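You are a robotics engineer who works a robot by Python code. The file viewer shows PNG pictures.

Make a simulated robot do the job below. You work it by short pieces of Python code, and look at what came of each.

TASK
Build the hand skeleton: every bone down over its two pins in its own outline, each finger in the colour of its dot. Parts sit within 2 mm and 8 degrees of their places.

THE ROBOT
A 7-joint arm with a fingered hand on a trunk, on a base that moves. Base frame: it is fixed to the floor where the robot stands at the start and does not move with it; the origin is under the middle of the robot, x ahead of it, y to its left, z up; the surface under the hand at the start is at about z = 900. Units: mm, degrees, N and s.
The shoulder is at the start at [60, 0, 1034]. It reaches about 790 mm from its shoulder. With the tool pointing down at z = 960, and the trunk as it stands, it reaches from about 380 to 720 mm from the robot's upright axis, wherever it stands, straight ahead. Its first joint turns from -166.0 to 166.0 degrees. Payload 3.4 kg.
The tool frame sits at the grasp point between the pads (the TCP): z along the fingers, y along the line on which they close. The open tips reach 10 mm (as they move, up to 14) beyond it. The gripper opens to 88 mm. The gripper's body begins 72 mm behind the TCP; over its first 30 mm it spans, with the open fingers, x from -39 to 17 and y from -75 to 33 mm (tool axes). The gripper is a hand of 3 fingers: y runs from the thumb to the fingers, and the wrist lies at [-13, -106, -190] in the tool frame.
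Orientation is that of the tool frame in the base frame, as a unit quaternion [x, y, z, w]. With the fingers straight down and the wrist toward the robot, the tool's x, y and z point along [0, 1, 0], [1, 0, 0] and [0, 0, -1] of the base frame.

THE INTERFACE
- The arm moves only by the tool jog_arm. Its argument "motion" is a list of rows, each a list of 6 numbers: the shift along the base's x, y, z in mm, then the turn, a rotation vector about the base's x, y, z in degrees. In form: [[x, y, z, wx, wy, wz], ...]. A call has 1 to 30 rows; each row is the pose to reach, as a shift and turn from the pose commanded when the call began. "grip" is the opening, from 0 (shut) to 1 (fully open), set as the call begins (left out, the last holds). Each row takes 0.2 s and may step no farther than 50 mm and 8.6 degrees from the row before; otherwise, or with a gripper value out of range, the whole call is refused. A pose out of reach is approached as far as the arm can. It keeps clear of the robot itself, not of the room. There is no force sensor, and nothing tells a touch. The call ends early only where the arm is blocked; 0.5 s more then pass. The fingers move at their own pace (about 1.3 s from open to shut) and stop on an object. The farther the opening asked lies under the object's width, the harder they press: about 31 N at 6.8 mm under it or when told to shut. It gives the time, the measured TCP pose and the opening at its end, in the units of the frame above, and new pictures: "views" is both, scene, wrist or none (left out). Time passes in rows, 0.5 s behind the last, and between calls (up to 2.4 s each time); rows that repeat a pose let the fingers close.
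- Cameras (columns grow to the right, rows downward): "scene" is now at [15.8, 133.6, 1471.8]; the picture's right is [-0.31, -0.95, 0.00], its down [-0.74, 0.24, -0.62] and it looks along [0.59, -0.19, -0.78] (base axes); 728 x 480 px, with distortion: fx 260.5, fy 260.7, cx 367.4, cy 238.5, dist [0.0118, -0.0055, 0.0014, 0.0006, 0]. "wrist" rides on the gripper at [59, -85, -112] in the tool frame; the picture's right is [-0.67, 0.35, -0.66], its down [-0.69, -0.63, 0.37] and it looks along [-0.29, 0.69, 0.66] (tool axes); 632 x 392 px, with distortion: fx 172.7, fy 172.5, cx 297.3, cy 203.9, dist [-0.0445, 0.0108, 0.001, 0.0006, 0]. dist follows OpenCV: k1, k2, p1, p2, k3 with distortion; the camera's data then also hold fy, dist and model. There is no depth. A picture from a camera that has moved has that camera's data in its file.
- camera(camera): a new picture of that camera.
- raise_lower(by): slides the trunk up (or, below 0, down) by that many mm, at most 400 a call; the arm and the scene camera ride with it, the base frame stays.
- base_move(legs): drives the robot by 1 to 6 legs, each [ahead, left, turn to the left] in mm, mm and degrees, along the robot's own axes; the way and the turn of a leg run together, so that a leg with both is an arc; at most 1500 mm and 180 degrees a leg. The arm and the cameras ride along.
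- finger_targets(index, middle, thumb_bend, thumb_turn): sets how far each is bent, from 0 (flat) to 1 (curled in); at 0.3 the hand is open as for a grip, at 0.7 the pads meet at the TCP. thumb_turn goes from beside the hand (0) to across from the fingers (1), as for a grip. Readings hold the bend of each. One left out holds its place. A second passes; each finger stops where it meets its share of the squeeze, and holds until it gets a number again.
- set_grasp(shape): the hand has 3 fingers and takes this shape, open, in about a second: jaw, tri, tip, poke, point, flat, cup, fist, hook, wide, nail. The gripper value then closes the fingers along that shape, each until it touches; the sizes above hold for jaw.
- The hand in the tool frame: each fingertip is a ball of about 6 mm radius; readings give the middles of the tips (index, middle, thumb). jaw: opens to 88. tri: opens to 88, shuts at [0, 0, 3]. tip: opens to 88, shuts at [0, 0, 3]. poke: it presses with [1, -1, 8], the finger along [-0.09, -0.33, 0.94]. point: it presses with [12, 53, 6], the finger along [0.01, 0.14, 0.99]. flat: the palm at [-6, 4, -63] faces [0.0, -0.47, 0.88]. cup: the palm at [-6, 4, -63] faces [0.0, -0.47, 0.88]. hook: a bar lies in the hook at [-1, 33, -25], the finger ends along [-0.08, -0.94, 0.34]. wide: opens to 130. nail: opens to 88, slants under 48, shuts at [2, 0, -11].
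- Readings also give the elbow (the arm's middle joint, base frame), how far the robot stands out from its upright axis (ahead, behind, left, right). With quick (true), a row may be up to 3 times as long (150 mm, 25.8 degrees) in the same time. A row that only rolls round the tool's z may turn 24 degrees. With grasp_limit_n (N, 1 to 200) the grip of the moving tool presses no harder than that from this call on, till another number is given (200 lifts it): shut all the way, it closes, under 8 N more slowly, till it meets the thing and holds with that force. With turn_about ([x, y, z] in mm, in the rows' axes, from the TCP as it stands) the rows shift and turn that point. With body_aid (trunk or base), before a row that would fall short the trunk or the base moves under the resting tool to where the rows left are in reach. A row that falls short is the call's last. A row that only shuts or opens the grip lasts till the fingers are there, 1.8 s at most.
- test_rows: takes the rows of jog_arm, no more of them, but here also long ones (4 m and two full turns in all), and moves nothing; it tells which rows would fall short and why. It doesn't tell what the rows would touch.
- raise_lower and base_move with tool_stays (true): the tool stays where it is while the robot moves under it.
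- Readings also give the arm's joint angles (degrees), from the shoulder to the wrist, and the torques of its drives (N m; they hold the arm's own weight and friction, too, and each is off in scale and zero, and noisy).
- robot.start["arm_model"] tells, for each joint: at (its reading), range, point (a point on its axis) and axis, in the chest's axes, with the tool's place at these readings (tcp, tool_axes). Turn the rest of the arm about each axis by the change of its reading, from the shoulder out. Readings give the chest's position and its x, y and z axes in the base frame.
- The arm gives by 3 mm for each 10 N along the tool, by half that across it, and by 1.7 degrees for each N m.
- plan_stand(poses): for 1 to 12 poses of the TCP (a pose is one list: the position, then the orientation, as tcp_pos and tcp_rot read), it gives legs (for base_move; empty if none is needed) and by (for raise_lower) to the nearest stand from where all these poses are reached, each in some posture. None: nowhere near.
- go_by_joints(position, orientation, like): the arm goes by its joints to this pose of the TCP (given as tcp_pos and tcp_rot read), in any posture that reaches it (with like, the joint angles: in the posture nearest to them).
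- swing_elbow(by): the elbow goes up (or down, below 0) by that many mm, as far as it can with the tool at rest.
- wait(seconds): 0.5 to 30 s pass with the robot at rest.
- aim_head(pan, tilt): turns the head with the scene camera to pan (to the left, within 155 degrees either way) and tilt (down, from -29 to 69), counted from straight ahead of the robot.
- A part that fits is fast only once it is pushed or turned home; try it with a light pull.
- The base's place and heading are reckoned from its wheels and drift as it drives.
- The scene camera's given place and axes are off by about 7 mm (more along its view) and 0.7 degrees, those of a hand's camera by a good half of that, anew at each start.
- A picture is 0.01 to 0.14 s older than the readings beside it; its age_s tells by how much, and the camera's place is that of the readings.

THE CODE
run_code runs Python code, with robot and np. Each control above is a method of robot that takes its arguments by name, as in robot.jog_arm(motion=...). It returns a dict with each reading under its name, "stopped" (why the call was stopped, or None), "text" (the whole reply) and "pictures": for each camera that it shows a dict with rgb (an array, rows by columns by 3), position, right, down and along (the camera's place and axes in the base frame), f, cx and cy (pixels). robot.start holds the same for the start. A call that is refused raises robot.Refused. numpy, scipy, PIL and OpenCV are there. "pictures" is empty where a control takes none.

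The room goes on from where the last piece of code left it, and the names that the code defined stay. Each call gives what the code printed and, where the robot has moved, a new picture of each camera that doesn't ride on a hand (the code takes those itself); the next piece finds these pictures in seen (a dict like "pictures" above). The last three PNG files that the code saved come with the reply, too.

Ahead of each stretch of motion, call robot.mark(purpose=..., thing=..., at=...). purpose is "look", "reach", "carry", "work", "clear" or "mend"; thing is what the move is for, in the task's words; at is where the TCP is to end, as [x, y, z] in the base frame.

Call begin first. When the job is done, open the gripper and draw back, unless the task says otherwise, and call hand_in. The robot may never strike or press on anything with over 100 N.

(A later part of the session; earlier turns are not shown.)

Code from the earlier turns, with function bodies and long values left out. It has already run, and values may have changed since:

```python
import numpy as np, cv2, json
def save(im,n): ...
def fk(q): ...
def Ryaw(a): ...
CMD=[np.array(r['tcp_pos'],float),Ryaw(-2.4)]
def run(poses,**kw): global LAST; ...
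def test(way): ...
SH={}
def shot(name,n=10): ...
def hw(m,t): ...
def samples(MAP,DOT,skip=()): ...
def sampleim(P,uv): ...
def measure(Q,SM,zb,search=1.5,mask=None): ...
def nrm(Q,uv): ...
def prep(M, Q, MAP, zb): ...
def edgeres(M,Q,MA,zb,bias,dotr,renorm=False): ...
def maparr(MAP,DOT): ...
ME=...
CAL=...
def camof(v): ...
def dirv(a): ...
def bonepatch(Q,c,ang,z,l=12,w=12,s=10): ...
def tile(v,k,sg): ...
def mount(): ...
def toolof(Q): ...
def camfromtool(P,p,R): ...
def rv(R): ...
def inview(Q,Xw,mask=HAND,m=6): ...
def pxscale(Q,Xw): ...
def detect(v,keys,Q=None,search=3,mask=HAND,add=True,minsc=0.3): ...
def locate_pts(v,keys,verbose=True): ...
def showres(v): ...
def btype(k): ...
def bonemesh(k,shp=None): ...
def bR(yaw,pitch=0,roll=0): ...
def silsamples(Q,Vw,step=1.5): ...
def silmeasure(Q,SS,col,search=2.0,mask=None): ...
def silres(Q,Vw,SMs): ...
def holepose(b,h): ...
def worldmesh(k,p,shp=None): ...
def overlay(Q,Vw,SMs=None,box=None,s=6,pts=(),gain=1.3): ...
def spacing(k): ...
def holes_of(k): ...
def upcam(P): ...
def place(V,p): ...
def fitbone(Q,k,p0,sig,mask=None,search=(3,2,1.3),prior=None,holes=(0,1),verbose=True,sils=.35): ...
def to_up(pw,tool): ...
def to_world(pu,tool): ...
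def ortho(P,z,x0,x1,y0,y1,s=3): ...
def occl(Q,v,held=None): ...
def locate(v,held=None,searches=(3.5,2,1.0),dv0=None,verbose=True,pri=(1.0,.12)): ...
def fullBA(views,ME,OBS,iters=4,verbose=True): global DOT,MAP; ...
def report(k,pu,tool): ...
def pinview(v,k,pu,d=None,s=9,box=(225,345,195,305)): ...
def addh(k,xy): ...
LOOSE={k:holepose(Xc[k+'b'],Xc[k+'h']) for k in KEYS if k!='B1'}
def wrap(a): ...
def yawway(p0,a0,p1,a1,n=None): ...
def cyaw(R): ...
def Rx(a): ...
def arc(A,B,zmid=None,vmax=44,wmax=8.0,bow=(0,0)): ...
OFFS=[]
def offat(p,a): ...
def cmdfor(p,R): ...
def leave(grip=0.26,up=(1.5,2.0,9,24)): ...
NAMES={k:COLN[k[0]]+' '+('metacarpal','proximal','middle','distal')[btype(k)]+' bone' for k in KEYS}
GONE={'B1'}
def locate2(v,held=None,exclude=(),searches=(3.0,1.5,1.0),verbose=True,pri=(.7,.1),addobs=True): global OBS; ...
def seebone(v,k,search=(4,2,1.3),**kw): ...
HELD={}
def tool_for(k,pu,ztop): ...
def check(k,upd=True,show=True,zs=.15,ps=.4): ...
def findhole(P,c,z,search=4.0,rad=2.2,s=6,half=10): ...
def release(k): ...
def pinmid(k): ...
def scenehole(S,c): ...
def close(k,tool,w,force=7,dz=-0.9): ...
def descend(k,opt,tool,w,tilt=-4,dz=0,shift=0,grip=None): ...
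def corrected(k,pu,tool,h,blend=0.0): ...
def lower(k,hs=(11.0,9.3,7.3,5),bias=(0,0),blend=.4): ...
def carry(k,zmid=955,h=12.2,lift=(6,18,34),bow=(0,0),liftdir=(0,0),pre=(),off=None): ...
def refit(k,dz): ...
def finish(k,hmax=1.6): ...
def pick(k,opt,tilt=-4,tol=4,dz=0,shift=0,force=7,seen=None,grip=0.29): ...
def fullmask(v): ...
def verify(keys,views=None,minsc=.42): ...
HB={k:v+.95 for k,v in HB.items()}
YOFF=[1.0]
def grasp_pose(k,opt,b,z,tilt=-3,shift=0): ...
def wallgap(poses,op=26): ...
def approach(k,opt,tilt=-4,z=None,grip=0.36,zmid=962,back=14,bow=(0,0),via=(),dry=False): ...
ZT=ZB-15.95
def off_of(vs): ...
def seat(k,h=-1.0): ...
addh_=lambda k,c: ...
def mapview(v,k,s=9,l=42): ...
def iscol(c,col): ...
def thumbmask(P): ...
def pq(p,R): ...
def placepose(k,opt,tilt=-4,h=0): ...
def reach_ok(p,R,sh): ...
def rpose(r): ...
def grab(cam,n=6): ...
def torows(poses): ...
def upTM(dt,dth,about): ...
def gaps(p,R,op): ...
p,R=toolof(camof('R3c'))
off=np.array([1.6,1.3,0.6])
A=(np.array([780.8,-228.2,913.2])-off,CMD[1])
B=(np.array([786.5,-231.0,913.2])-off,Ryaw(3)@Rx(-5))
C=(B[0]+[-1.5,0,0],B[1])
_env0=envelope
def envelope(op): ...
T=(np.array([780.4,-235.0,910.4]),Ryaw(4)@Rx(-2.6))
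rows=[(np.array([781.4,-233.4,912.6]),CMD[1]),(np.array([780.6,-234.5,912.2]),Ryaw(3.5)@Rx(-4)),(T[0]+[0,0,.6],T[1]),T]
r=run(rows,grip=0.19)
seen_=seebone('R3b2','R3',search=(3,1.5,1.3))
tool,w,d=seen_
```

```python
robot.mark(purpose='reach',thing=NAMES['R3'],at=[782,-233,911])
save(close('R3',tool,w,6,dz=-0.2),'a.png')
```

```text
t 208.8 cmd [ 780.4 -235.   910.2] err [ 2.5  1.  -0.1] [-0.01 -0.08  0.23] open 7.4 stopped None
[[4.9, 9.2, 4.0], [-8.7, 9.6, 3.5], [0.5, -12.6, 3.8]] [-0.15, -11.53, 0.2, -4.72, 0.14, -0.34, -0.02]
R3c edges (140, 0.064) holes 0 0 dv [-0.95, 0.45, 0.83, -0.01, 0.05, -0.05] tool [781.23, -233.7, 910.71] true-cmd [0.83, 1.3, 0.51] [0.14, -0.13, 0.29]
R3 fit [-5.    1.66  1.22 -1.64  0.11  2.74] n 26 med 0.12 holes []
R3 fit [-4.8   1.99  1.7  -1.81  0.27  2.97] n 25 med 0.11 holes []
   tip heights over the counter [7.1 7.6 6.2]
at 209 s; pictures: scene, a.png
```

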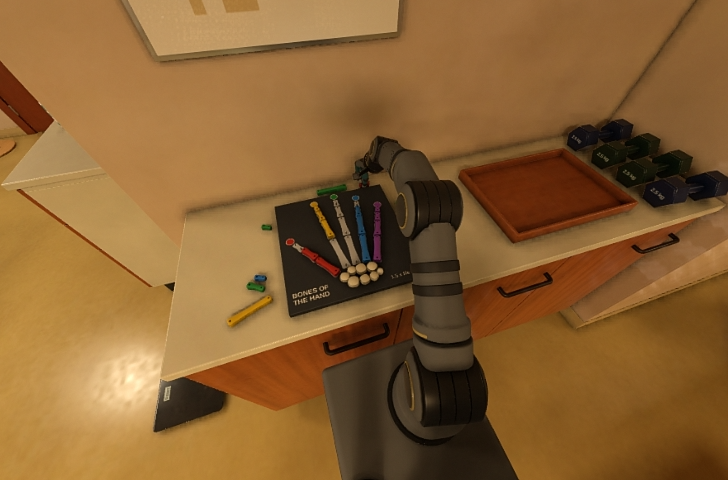

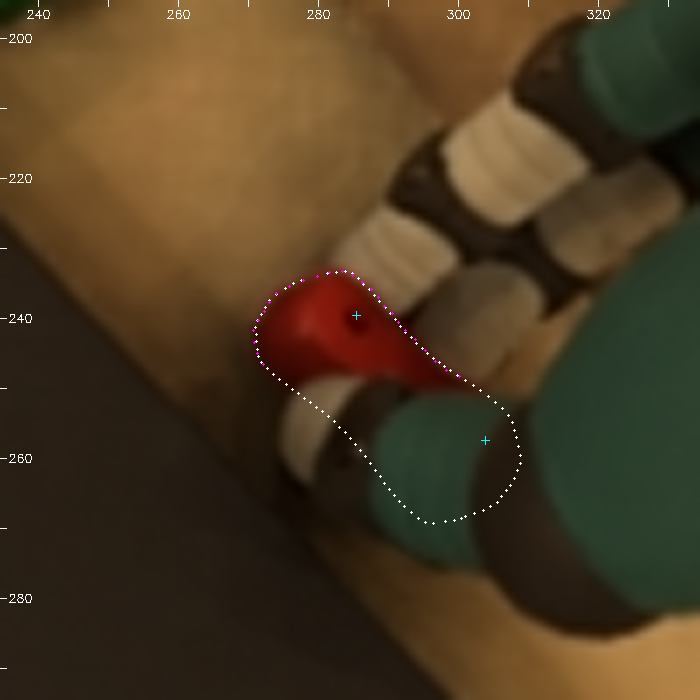

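```python
OFFB=np.array([1.4,0.9,0.07]); HELD['pu0'][2]+=.2; HELD['pu0'][1]+=.15; HELD['pu0'][0]+=.1; HELD['pu']=HELD['pu0'].copy()
carry('R3',liftdir=(-10,0)); save(check('R3',ps=.8),'b.png')
```

```text
t 213.1 cmd [591.7  18.7 938.8] err [ 1.3  1.5 -0.8] [0.17 0.13 0.07] open 5.4 stopped None
[[4.9, 9.2, 4.0], [-8.7, 9.6, 3.5], [0.5, -12.6, 3.8]] [0.22, -9.37, -3.12, -4.9, -0.29, 0.09, -0.03]
R3_40 edges (83, 0.059) holes 2 2.4 dv [0.05, 0.43, -0.53, 0.0, -0.02, -0.08] tool [593.19, 20.41, 937.89] true-cmd [1.46, 1.69, -0.92] [0.08, -0.09, 0.13]
R3 fit [-4.62  2.41  1.43 -1.87 -0.09  3.03] n 26 med 0.41 holes [(1, [-0.22, 0.09])]
   change since grasp [ 0.28  0.6   0.01 -0.23 -0.21  0.29] free [ 0.32  0.29  0.09  1.53 -1.02  4.47] tips [[0.0, 0.0, 0.0], [0.0, 0.0, 0.0], [0.0, 0.0, 0.0]]
R3 holes (along,across,height over seat) base (0.75, 1.33, 11.11) head (0.75, 1.17, 11.24) pitch/roll [-0.3  0.2]
at 213 s; pictures: scene, b.png
```

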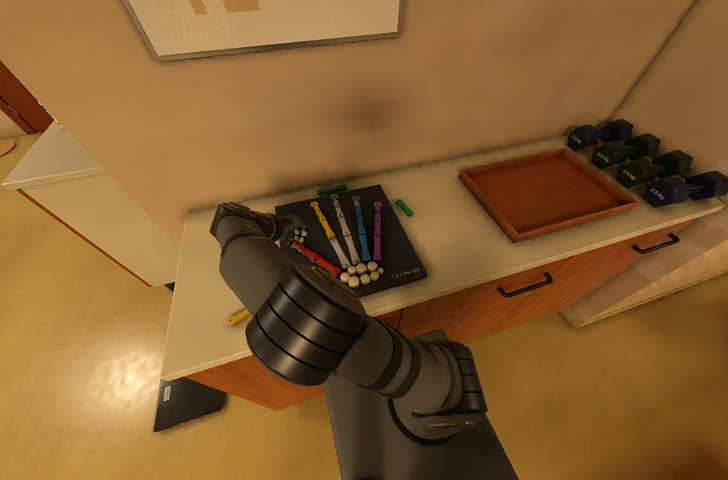

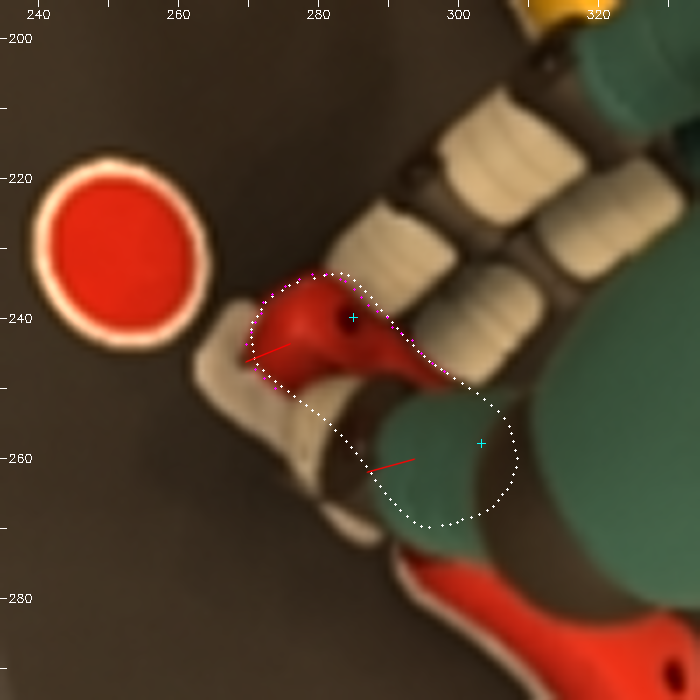

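```python
shot('R3x',20); ims=[]
for v in ('R3c','R3_40','R3x'):
    P=SH[v]; Q=upcam(P); m=thumbmask(P)
    for sig in ([5,5,2,8,2,6],[5,5,.1,8,2,6]):
        pf,d=fitbone(Q,'R3',HELD['pu'],sig,m,search=(1.5,1.2))
    ims.append(cv2.resize(np.clip(P['rgb'][222:267,262:307]*(2.2 if v=='R3c' else 1.2),0,255).astype(np.uint8),None,fx=11,fy=11,interpolation=cv2.INTER_CUBIC))
ims[2]=cv2.resize(overlay(Q,place(bonemesh('R3'),pf),d,(262,307,222,267),11,place(holes_of('R3'),pf)),(495,495))
save(np.hstack(ims),'a.png')
```

```text
R3 fit [-4.75  2.05  1.88 -1.74  0.07  3.59] n 26 med 0.09 holes []
R3 fit [-4.93  1.73  1.43 -1.73  0.04  3.63] n 26 med 0.11 holes []
R3 fit [-4.44  2.17  1.81  0.41 -1.1   9.5 ] n 23 med 0.37 holes [(1, [-0.05, -0.0])]
R3 fit [-4.61  1.9   1.43  0.56 -1.23  9.55] n 23 med 0.35 holes [(1, [-0.05, -0.0])]
R3 fit [-4.45  2.16  1.79  0.37 -1.1   9.54] n 23 med 0.35 holes [(1, [-0.04, -0.0])]
R3 fit [-4.61  1.91  1.43  0.51 -1.22  9.54] n 23 med 0.34 holes [(1, [-0.05, -0.0])]
at 213 s; pictures: a.png
```

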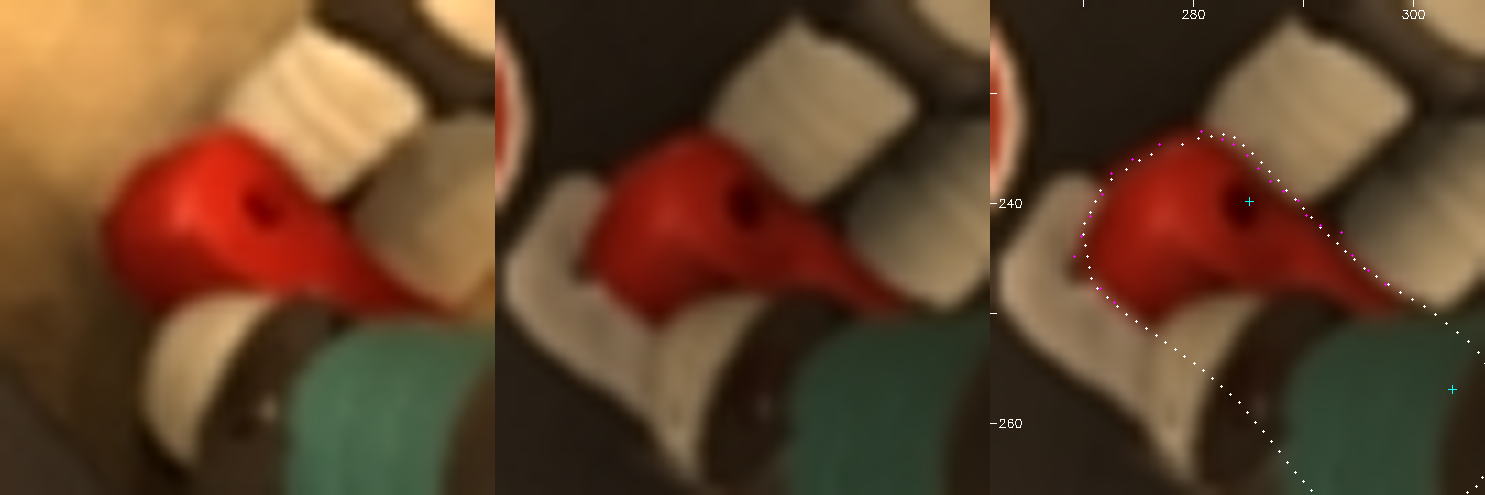

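```python
HELD['pu0']=np.array([-4.8,1.85,1.0,-0.8,-0.4,5.5]); HELD['pu']=HELD['pu0'].copy(); report('R3',HELD['pu'],HELD['tool'])
lower('R3',hs=(11.2,10.6),blend=0.15); save(check('R3',ps=.8),'a.png')
```

```text
R3 holes (along,across,height over seat) base (0.59, 0.53, 10.66) head (0.59, 0.8, 10.9) pitch/roll [-0.6  2.7]
t 213.9 cmd [591.6  17.9 938.5] err [ 1.   1.3 -0.8] [ 0.01 -0.23  0.31] open 5.4 stopped None
[-0.44, -8.97, -3.25, -4.43, -0.38, -0.05, 0.06]
R3_41 edges (70, 0.069) holes 2 2.7 dv [0.57, 0.1, -0.21, 0.03, -0.05, -0.1] tool [593.69, 19.27, 937.79] true-cmd [2.06, 1.4, -0.73] [-0.0, -0.34, 0.36]
R3 fit [-4.66  1.94  1.01  0.34 -0.65  5.61] n 25 med 0.3 holes [(1, [-0.09, 0.03])]
   change since grasp [ 0.14  0.09  0.01  1.14 -0.25  0.11] free [ 0.28  0.   -0.47  2.88 -1.48  4.1 ] tips [[0.0, 0.0, 0.0], [0.0, 0.0, 0.0], [0.0, 0.0, 0.0]]
R3 holes (along,across,height over seat) base (0.55, -0.67, 10.56) head (0.54, -0.11, 10.68) pitch/roll [-0.3 -0.1]
at 214 s; pictures: scene, a.png
```

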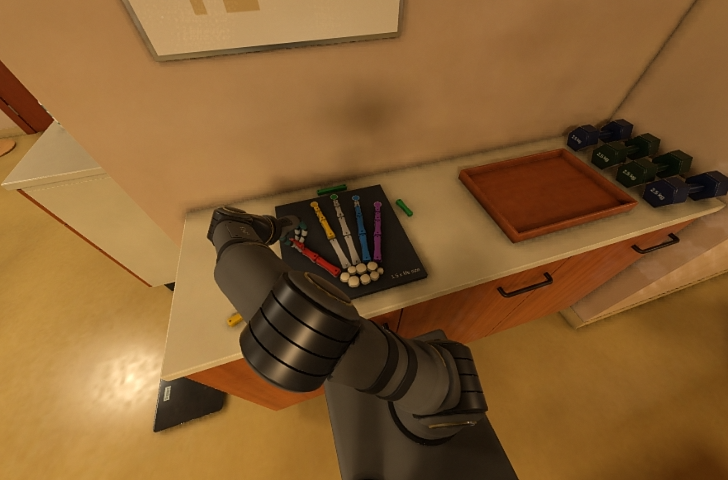

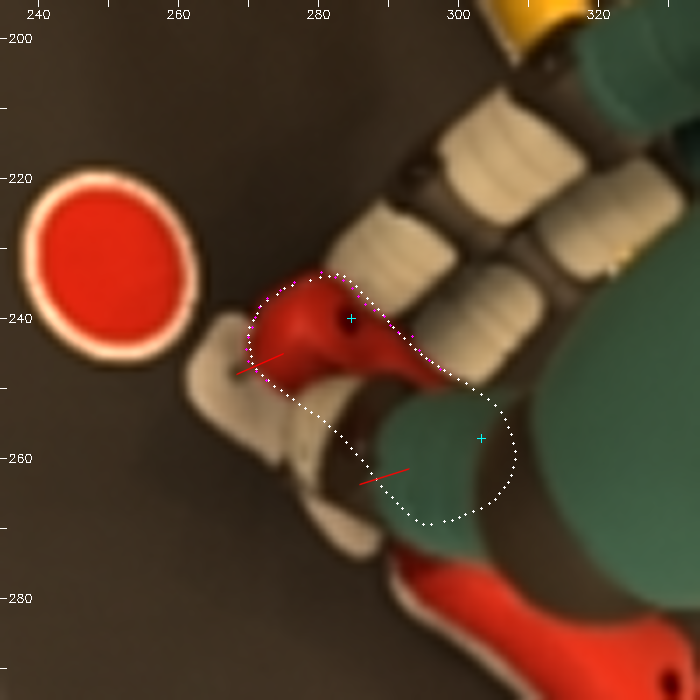

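```python
HELD['pu'][3]=-0.4; HELD['pu'][1]=1.9
lower('R3',hs=(10.0,8.9,7.2,4.5),blend=0.1); save(check('R3',ps=.8),'a.png')
```

```text
t 215.1 cmd [591.   17.9 932.3] err [ 0.5  2.5 -0.1] [ 0.13 -0.15  0.47] open 5.3 stopped None
[-0.35, -8.83, -3.18, -4.03, -0.31, 0.12, 0.03]
R3_42 edges (58, 0.056) holes 2 2.8 dv [1.08, -0.14, -0.31, -0.03, -0.08, 0.02] tool [593.02, 19.46, 931.85] true-cmd [2.01, 1.54, -0.42] [0.34, -0.28, 0.52]
R3 fit [-4.6   2.11  1.01 -2.27 -0.71  5.76] n 23 med 0.36 holes [(1, [-0.3, 0.07])]
   change since grasp [ 0.2   0.26  0.01 -1.47 -0.31  0.26] free [ 0.53  0.35  0.15  0.88 -1.81  6.92] tips [[0.0, 0.0, 0.0], [0.0, 0.0, 0.0], [-1.3, 1.1, -0.6]]
R3 holes (along,across,height over seat) base (0.17, 0.68, 4.63) head (0.16, 0.01, 4.78) pitch/roll [-0.4  0.4]
at 215 s; pictures: scene, a.png
```

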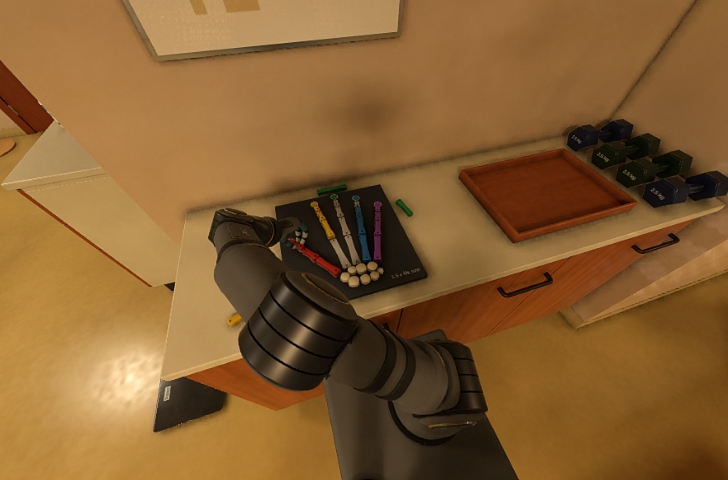

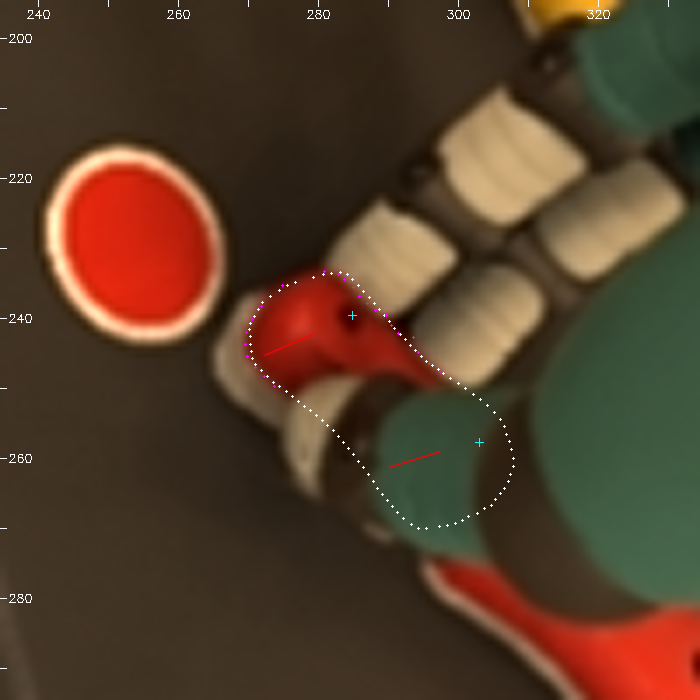

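```python
RELG=0.28; finish('R3')
```

```text
t 215.7 cmd [591.   17.9 926.6] err [0.8 2.5 1.1] [ 0.13 -0.15  0.47] open 5.3 stopped None
[0.28, -8.52, -2.93, -3.75, -0.17, 0.01, 0.04]
R3_43 edges (52, 0.063) holes 2 2.8 dv [0.48, 0.81, 0.1, 0.04, -0.11, -0.01] tool [593.11, 19.55, 927.98] true-cmd [2.09, 1.63, 1.41] [0.22, -0.27, 0.55]
R3 fit [-4.8   1.91  1.   -1.2  -0.37  5.63] n 22 med 0.32 holes [(1, [-0.03, 0.04])]
   change since grasp [ 0.    0.06  0.   -0.4   0.03  0.13] free [-0.01 -0.17 -0.65  0.86 -0.33  4.43] tips [[0.0, 0.0, 0.0], [0.0, 0.0, 0.0], [-1.3, 0.6, -0.1]]
R3 holes (along,across,height over seat) base (0.09, 0.29, 0.87) head (0.09, 0.04, 0.82) pitch/roll [0.1 0.2]
t 217.0 cmd [591.   17.9 950.6] err [0.8 1.7 0.9] [ 0.24 -0.11  0.47] open 23.2 stopped None
R3r edges (72, 0.047) holes 2 2.3 dv [0.14, 0.01, 0.11, -0.02, -0.1, -0.06] tool [592.45, 19.27, 950.34] true-cmd [1.44, 1.35, -0.23] [0.3, -0.26, 0.52]
placed R3 offset [-0.12 -0.14  1.94] 28
at 217 s; pictures: scene, a.png
```

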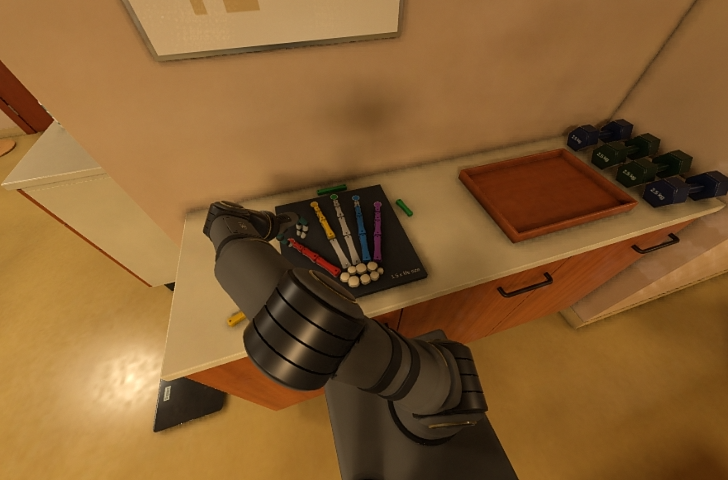

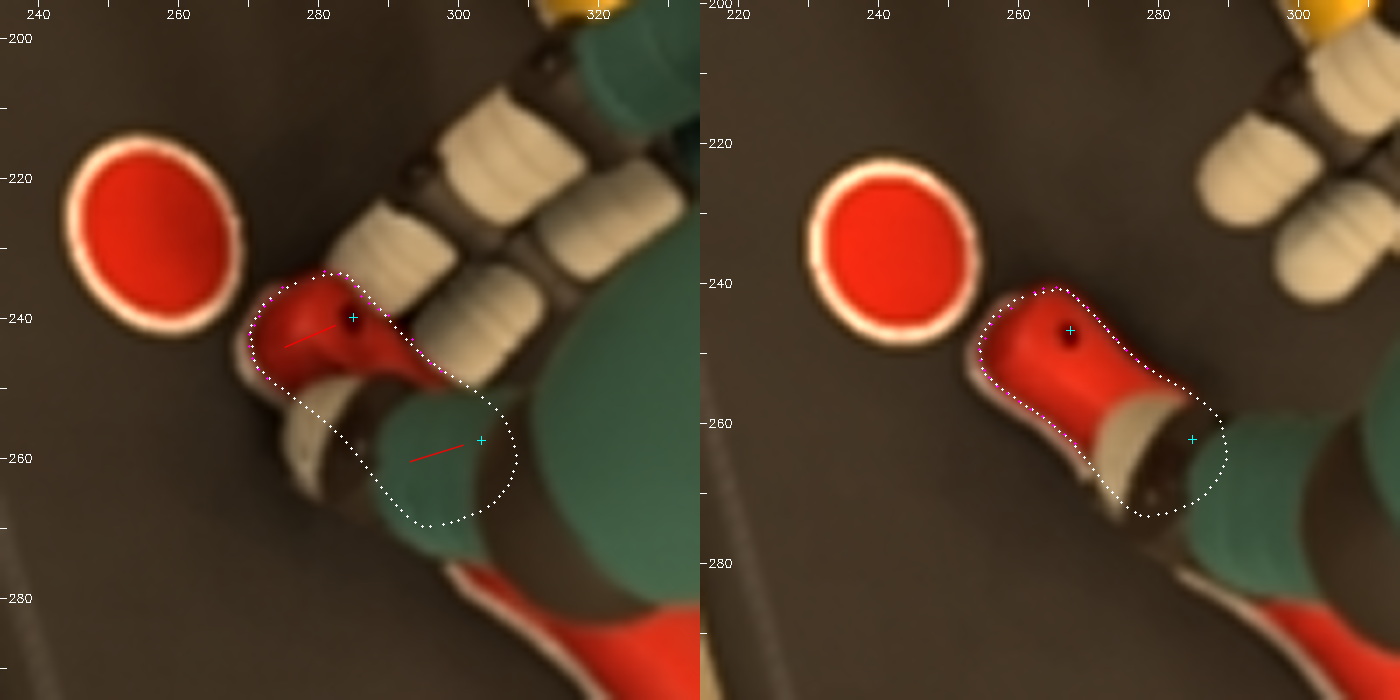

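```python
OFFC=np.array([1.6,1.3,0.3]); OFFB=np.array([1.5,1.1,0.05]); YOFF[0]=1.0
approach('B4','R',tilt=-2.5,grip=0.28,zmid=955,back=18); shot('B4a'); seen_=seebone('B4a','B4',search=(6,4,3,1.5,1.3))
Q=camof('B4a'); w3,d3=fitbone(Q,'G3',np.r_[LOOSE['G3'][:2],ZT+HB[2],LOOSE['G3'][3],0,0],[5,5,.05,5,.05,.05],thumbmask(SH['B4a']),search=(6,4,3,1.5,1.3))
a=overlay(Q,place(bonemesh('B4'),seen_[1]),seen_[2],(220,330,195,305),6,place(holes_of('B4'),seen_[1])); b=overlay(Q,place(bonemesh('G3'),w3),d3,(220,330,195,305),6,place(holes_of('G3'),w3))
save(np.hstack([a,b]),'a.png'); save(cv2.resize(SH['B4a']['rgb'],None,fx=2,fy=2,interpolation=cv2.INTER_CUBIC),'b.png')
```

```text
rows 6 wall gap [217.5   4. ]
t 218.6 cmd [516.7 131.1 942.8] err [ 0.2 -0.8  0. ] [ 0.25 -0.21  0.2 ] open 24.3 stopped None
B4a edges 0 holes 0 0 dv [0.0, 0.0, 0.0, 0.0, 0.0, 0.0] tool [516.71, 131.04, 942.53] true-cmd [-0.02, -0.06, -0.26] [0.2, -0.24, 0.24]
B4 fit [ 535.4   126.05  912.04 -111.87    0.     -0.  ] n 36 med 0.13 holes [(0, [-0.24, -0.33]), (1, [0.29, 0.18])]
   moved [ 1.02 -0.73 -1.9 ]
G3 fit [ 512.63  138.71  912.44 -124.98    0.      0.  ] n 56 med 0.09 holes [(0, [-0.03, -0.05])]
at 219 s; pictures: scene, a.png, b.png
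```

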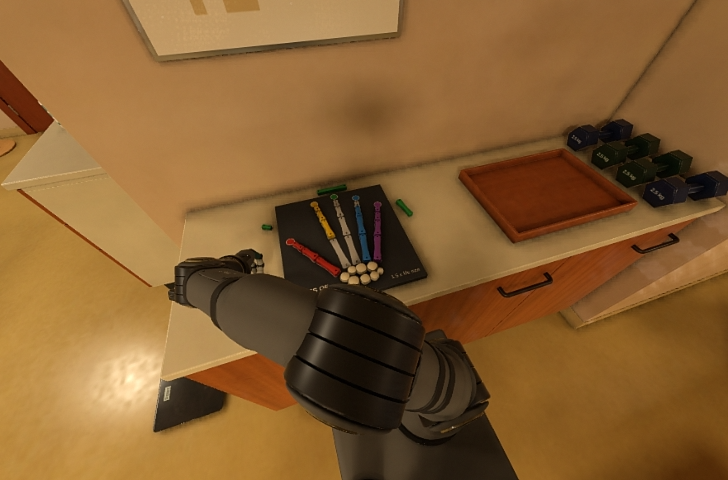

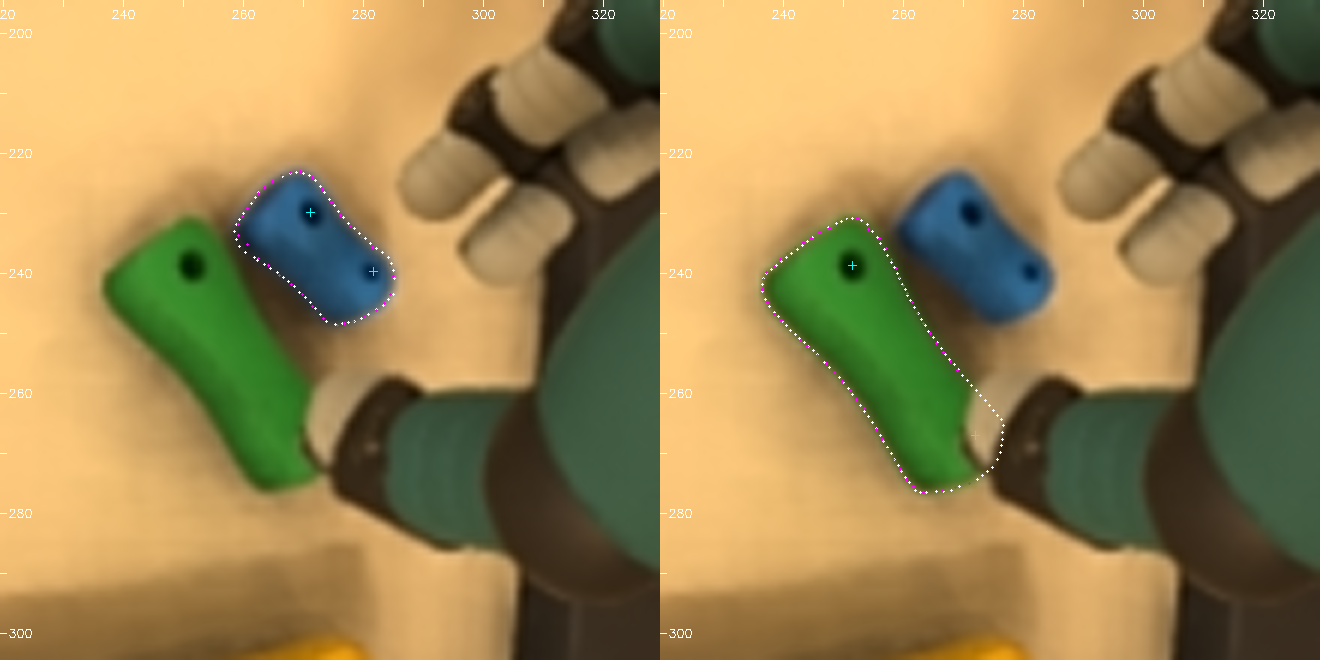

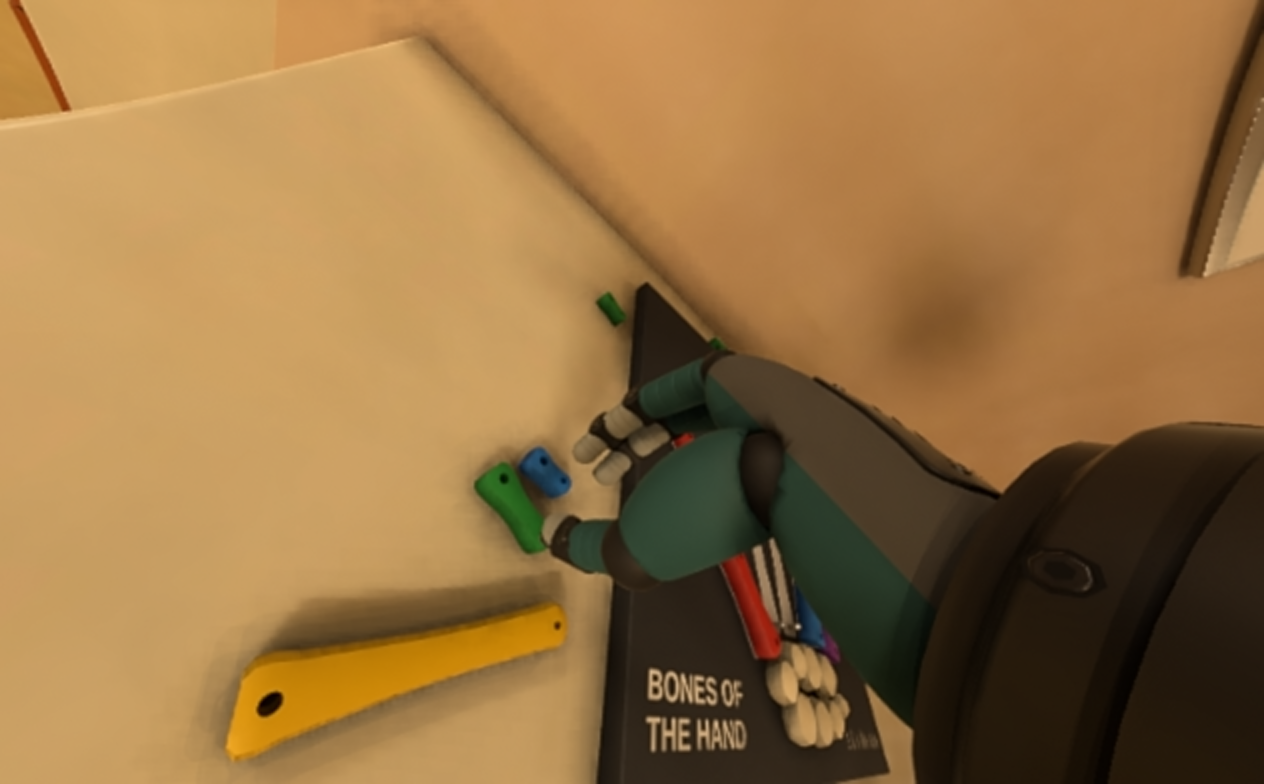

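```python
tool,w,d=seen_; LOOSE['B4']=w[:4].copy(); LOOSE['G3']=w3[:4].copy()
off=np.array([0.8,0.3,0.5]); YOFF[0]=4.6
p,R=grasp_pose('B4','R',w,ZT+12.0,-2.5,21); Rc=R@tool[1].T@CMD[1]; pc=p-off; c0=CMD[0].copy(); h=c0[2]-pc[2]
robot.mark(purpose='reach',thing=NAMES['B4'],at=grasp_pose('B4','R',w,ZT+10.6,-2.5)[0].round().tolist())
rows=[(c0+(pc-c0)*[.6,.6,.1],Rc),(pc+[0,0,h*.65],Rc),(pc+[0,0,h*.3],Rc),(pc+[0,0,2.5],Rc),(pc,Rc)]
r=run(rows,grip=0.22); print(r['fingertips'],r['joint torques'])
shot('B4s'); seen_=seebone('B4s','B4'); tool,w,d=seen_; Q=camof('B4s')
w3,d3=fitbone(Q,'G3',np.r_[LOOSE['G3'][:2],ZT+HB[2],LOOSE['G3'][3],0,0],[5,5,.05,5,.05,.05],thumbmask(SH['B4s']))
print(to_up(w,tool).round(2),to_up(w3,tool).round(2))
a=overlay(Q,place(bonemesh('B4'),w),d,(215,325,185,295),7,place(holes_of('B4'),w)); save(a,'a.png')
```

```text
t 220.0 cmd [531.  104.4 911.6] err [ 2.6 -1.   0.8] [ 0.12 -0.12  0.45] open 19.9 stopped None
[[5.2, 15.8, 2.6], [-9.3, 14.6, 2.8], [-0.5, -16.7, 1.8]] [0.09, -7.34, -2.21, -4.89, -0.18, -0.1, 0.06]
B4s edges 0 holes 0 0 dv [0.0, 0.0, 0.0, 0.0, 0.0, 0.0] tool [533.44, 103.6, 911.69] true-cmd [2.48, -0.75, 0.1] [0.28, -0.27, 0.5]
B4 fit [ 535.87  125.07  912.04 -113.05    0.      0.  ] n 58 med 0.15 holes [(0, [-0.0, -0.13]), (1, [0.14, -0.04])]
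   moved [ 0.47 -0.98 -1.18]
G3 fit [ 513.26  137.86  912.44 -125.33    0.01   -0.  ] n 104 med 0.13 holes [(0, [-0.25, -0.24]), (1, [0.15, 0.22])]
[ 20.85   5.63   0.56 178.57  -0.14  -2.48] [ 24.41  31.32   2.07 166.3   -0.67  -2.4 ]
at 220 s; pictures: scene, a.png
```

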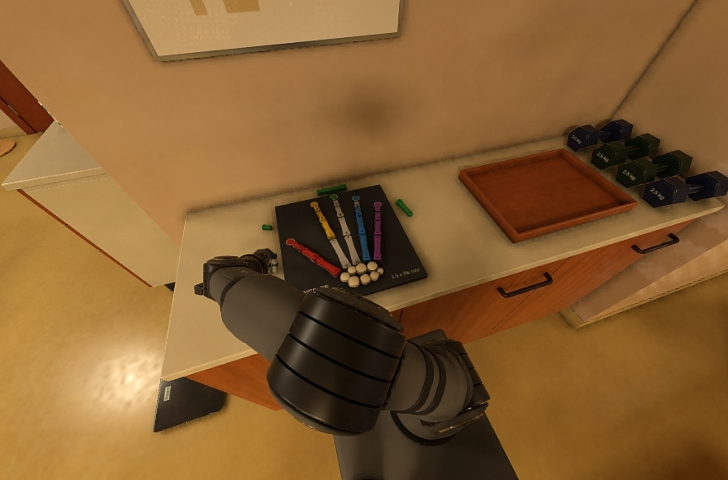

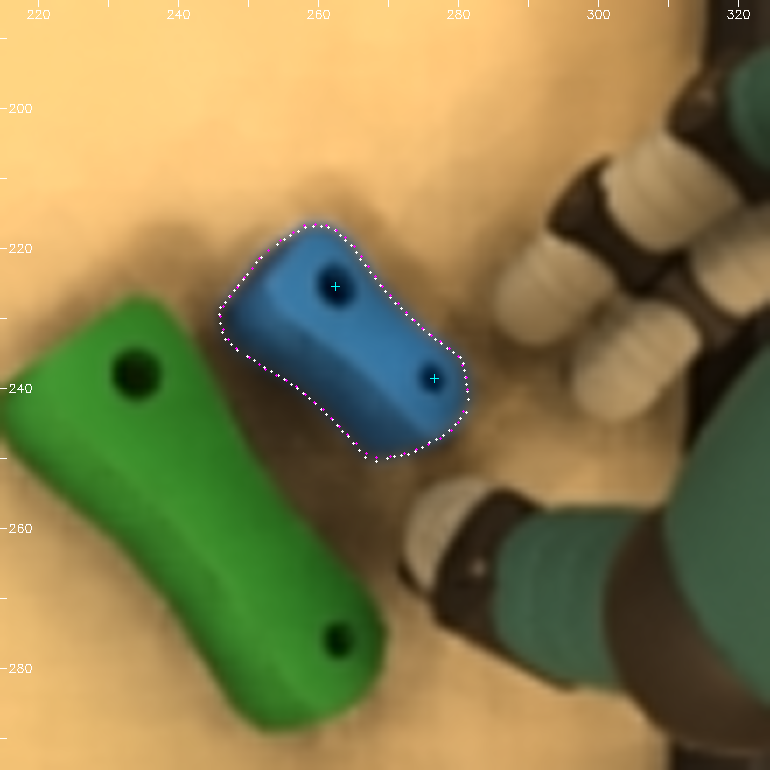

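```python
LOOSE['B4']=w[:4].copy(); LOOSE['G3']=w3[:4].copy(); off=np.array([1.8,-0.2,0.3]); YOFF[0]=3.1
Rc=grasp_pose('B4','R',w,ZT+10.6,-2.5)[1]@tool[1].T@CMD[1]
rows=[(grasp_pose('B4','R',w,ZT+z,-2.5,s)[0]-off,Rc) for s,z in((18,11.8),(12,11.6),(5,11.2),(0.5,10.6),(-0.3,10.3))]
r=run(rows); print(r['fingertips'],r['joint torques'])
shot('B4b'); seen_=seebone('B4b','B4'); tool,w,d=seen_; Q=camof('B4b')
w3,d3=fitbone(Q,'G3',np.r_[LOOSE['G3'][:2],ZT+HB[2],LOOSE['G3'][3],0,0],[5,5,.05,5,.05,.05],thumbmask(SH['B4b']),search=(6,4,2,1.3))
print(to_up(w,tool).round(2),to_up(w3,tool).round(2),((np.array(r['fingertips'])@tool[1].T+tool[0])[:,2]-ZT).round(1))
a=overlay(Q,place(bonemesh('B4'),w),d,(215,325,185,295),7,place(holes_of('B4'),w)); save(a,'a.png')
```

```text
t 221.4 cmd [537.  124.1 910.1] err [2.  0.3 0.1] [ 0.23 -0.16  0.39] open 19.9 stopped None
[[5.2, 15.8, 2.6], [-9.3, 14.6, 2.8], [-0.2, -16.6, 2.2]] [0.23, -8.04, -2.22, -4.86, -0.11, -0.1, -0.01]
B4b edges 0 holes 0 0 dv [0.0, 0.0, 0.0, 0.0, 0.0, 0.0] tool [539.2, 125.03, 910.25] true-cmd [2.24, 0.88, 0.15] [0.35, -0.24, 0.37]
B4 fit [ 535.36  125.78  912.04 -113.41    0.      0.  ] n 34 med 0.15 holes [(0, [0.01, -0.11])]
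   moved [-0.5   0.71 -0.36]
G3 fit [ 511.91  139.46  912.43 -126.09    0.01    0.  ] n 82 med 0.13 holes [(0, [-0.15, -0.37]), (1, [0.36, 0.15])]
[ -0.82   3.74   1.96 179.76  -0.07  -2.44] [  2.53  30.65   3.49 167.09  -0.59  -2.37] [8.2 8.  7.2]
at 221 s; pictures: scene, a.png
```

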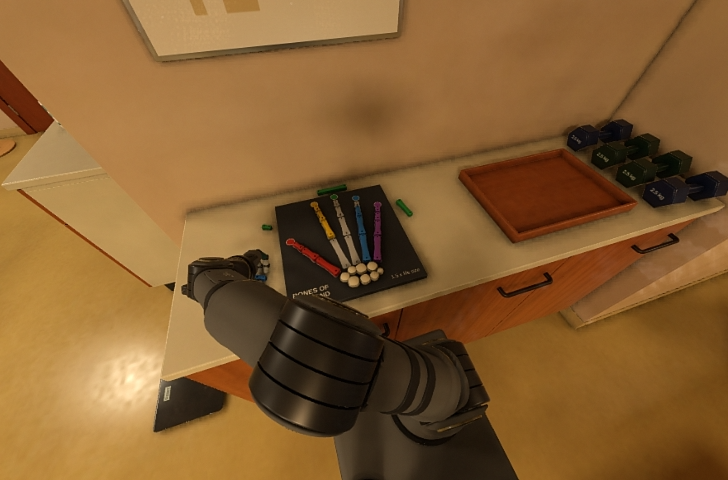

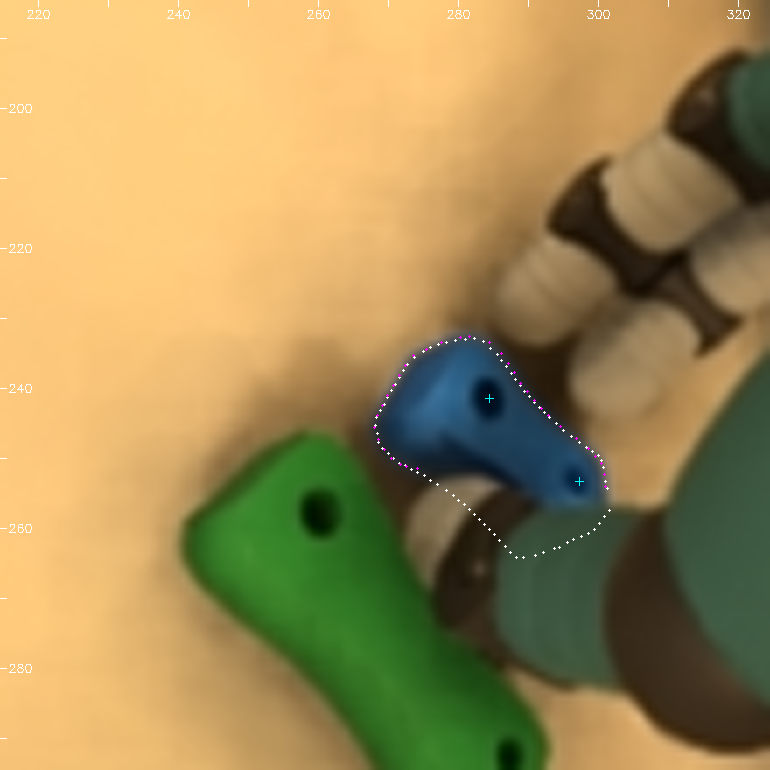

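```python
LOOSE['G3']=w3[:4].copy(); save(close('B4',tool,w,6,dz=0.0),'a.png')
```

```text
t 222.7 cmd [537.  124.1 910.1] err [ 1.7  0.4 -0.1] [ 0.23 -0.16  0.39] open 8.7 stopped None
[[5.3, 9.2, 5.0], [-9.8, 8.5, 2.9], [0.6, -12.1, 1.3]] [0.1, -7.86, -2.71, -4.14, -0.17, 0.02, 0.01]
B4c edges 0 holes 0 0 dv [0.0, 0.0, 0.0, 0.0, 0.0, 0.0] tool [538.91, 125.1, 910.09] true-cmd [1.95, 0.95, -0.0] [0.37, -0.25, 0.37]
B4 fit [ -0.49   2.04   2.11 178.54  -0.08  -2.44] n 31 med 0.23 holes [(0, [-0.36, 0.0])]
B4 fit [ -0.02   2.71   3.32 179.51   1.78  -4.67] n 31 med 0.11 holes [(0, [-0.04, 0.0])]
   tip heights over the counter [5.4 7.4 8.2]
at 223 s; pictures: scene, a.png
```

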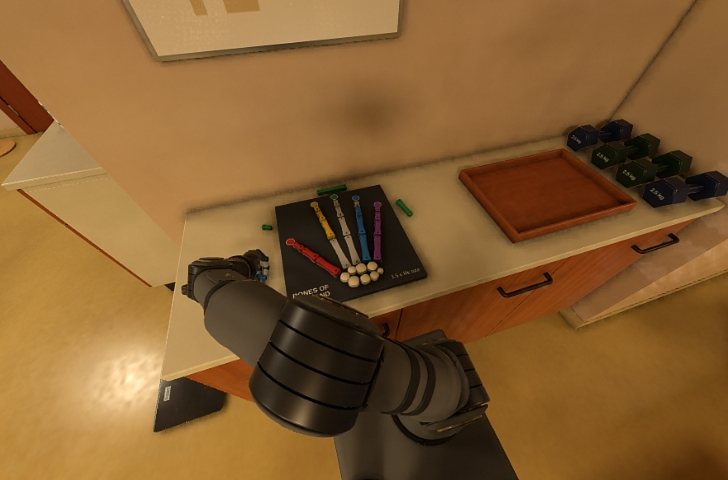

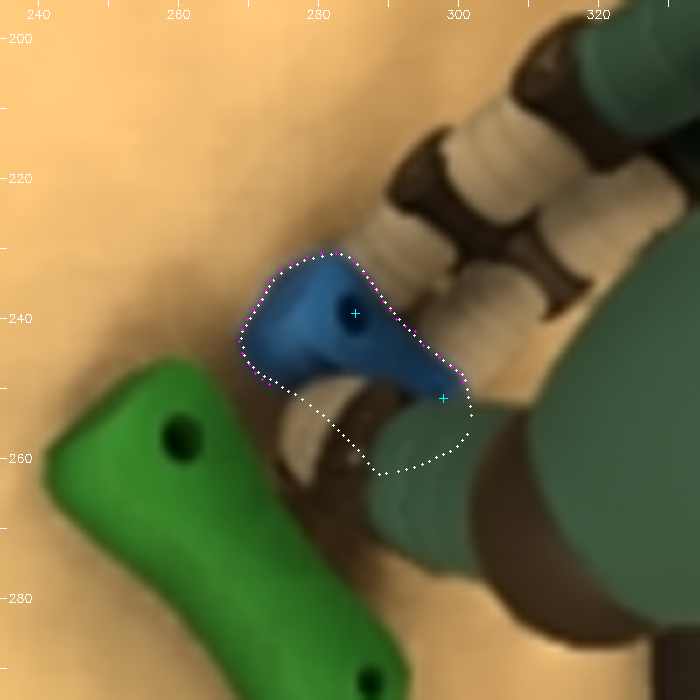

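```python
OFFS[:]=[o for o in OFFS if o[0][2]>925]; OFFB=np.array([1.2,1.0,0.0])
carry('B4',zmid=958); save(check('B4',ps=.8),'b.png')
```

```text
t 228.0 cmd [ 686.5 -180.2  938.2] err [1.8 1.1 1.8] [-0.17  0.26  0.29] open 7.2 stopped None
[[5.3, 9.2, 5.0], [-9.8, 8.5, 2.9], [-1.5, -11.7, 3.6]] [-0.4, -13.59, -0.47, -5.0, 0.45, 0.07, -0.02]
B4_44 edges (455, 0.044) holes 0 0 dv [0.31, 0.12, -1.17, -0.05, 0.01, -0.03] tool [688.21, -179.82, 938.57] true-cmd [1.71, 0.35, 0.39] [-0.09, 0.29, 0.22]
B4 fit [ -0.15   2.74   2.11 182.79  -0.24  -2.27] n 30 med 0.2 holes [(0, [0.08, -0.06])]
   change since grasp [ 0.33  0.7  -0.    4.25 -0.16  0.17] free [-0.16  0.1  -1.27  2.77 -2.21  4.07] tips [[0.0, 0.0, 0.0], [0.0, 0.0, 0.0], [-2.1, 0.4, 2.3]]
B4 holes (along,across,height over seat) base (0.34, -1.77, 12.54) head (0.3, -0.68, 12.59) pitch/roll [-0.2 -0. ]
at 228 s; pictures: scene, b.png
```

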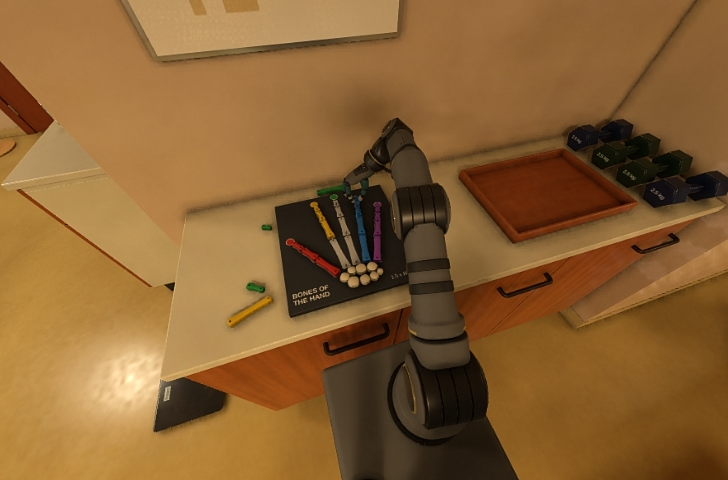

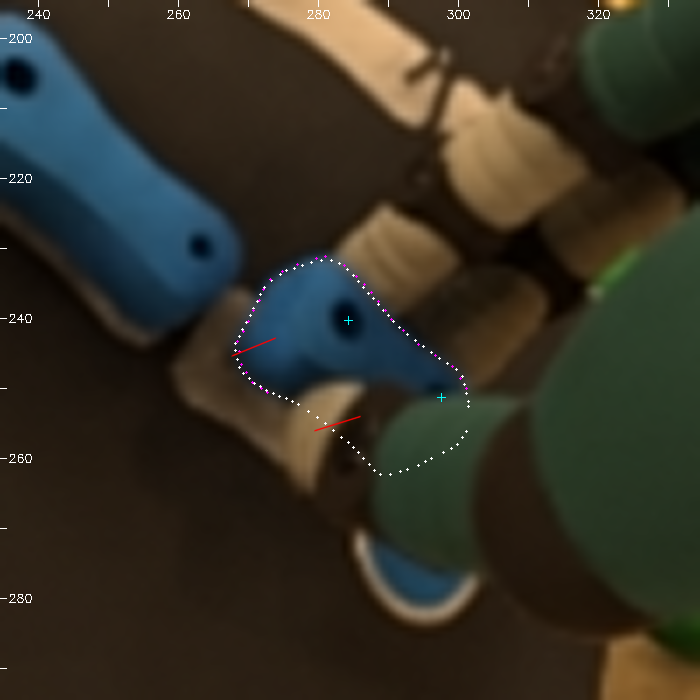

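```python
HELD['pu0'][3]=182.5; refit('B4',-0.45); HELD['pu0']=HELD['pu'].copy()
lower('B4',hs=(11.4,10.6),blend=0.15); save(check('B4',ps=.8),'a.png')
```

```text
B4 fit [ -0.34   2.45   1.66 182.93  -0.08  -2.29] n 30 med 0.2 holes [(0, [0.06, -0.06])]
B4 holes (along,across,height over seat) base (0.52, -1.48, 12.12) head (0.48, -0.35, 12.14) pitch/roll [-0.1 -0. ]
t 228.8 cmd [ 686.5 -179.3  936.7] err [0.8 0.3 1.5] [-0.19  0.19  0.51] open 6.9 stopped None
[-0.28, -12.59, -0.43, -5.48, 0.49, 0.1, -0.02]
B4_45 edges (462, 0.045) holes 0 0 dv [-0.02, -0.08, 0.09, 0.04, 0.06, -0.15] tool [687.38, -179.04, 937.94] true-cmd [0.91, 0.25, 1.23] [-0.14, 0.27, 0.46]
B4 fit [ -0.38   2.37   1.66 182.65   0.3   -2.16] n 28 med 0.17 holes [(0, [0.01, -0.08])]
   change since grasp [-0.05 -0.08  0.   -0.28  0.37  0.14] free [-0.36 -0.3  -1.69  3.37 -0.87  3.71] tips [[0.0, 0.0, 0.0], [-0.5, 2.4, -0.1], [-2.1, 0.4, 2.3]]
B4 holes (along,across,height over seat) base (-0.61, -0.26, 11.55) head (-0.61, -0.27, 11.46) pitch/roll [0.3 0.1]
at 229 s; pictures: scene, a.png
```

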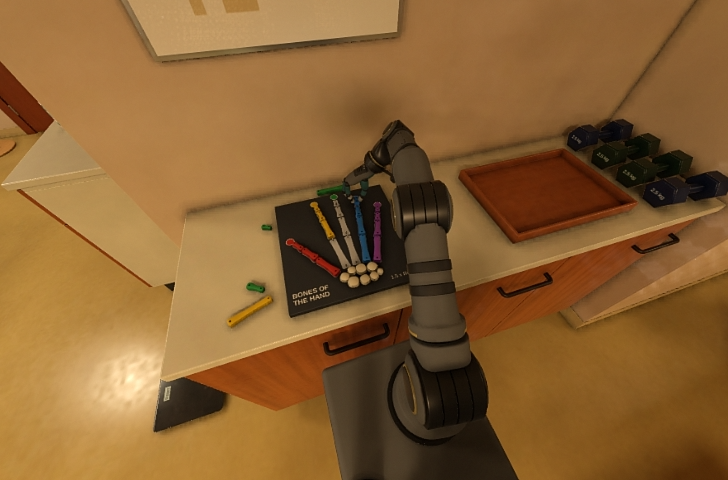

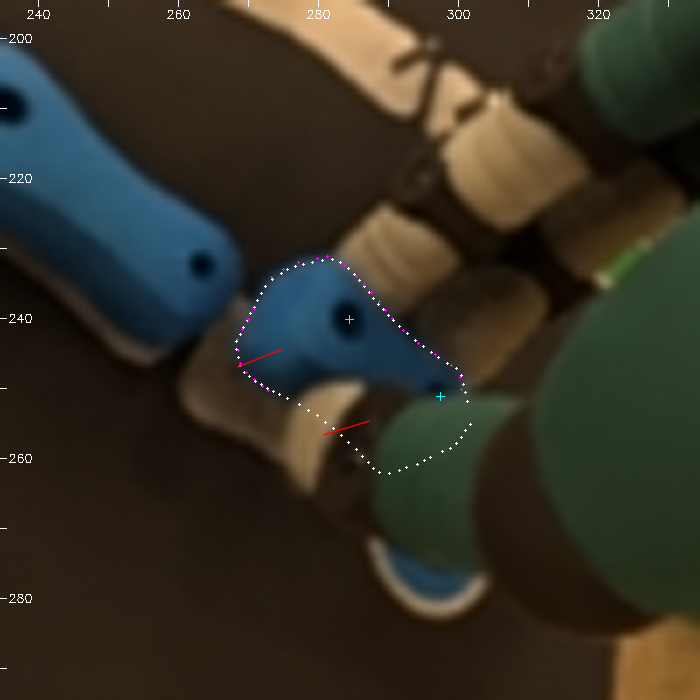

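```python
lower('B4',hs=(10.4,9.2,7.2,4.5),blend=0.3); save(check('B4',ps=.8),'a.png')
```

```text
t 230.2 cmd [ 687.  -179.4  930.1] err [1.7 0.4 0.2] [-0.34  0.08  0.49] open 7.0 stopped None
[-0.54, -13.07, -0.25, -5.06, 0.57, 0.1, 0.02]
B4_46 edges (442, 0.048) holes 0 0 dv [0.04, 0.38, 0.07, 0.04, -0.01, -0.04] tool [688.23, -178.91, 930.75] true-cmd [1.2, 0.47, 0.68] [-0.2, 0.15, 0.46]
B4 fit [ -0.52   2.32   1.68 182.59   0.06  -2.29] n 23 med 0.17 holes [(0, [-0.01, -0.02])]
   change since grasp [-0.18 -0.13  0.01 -0.34  0.14 -0.  ] free [ 0.01  0.35 -0.6   2.93 -1.46  2.58] tips [[0.0, 0.0, 0.0], [-0.1, 1.1, 1.2], [-2.1, 0.4, 2.3]]
B4 holes (along,across,height over seat) base (0.33, 0.09, 4.29) head (0.33, 0.07, 4.39) pitch/roll [-0.4 -0.2]
at 230 s; pictures: scene, a.png
```

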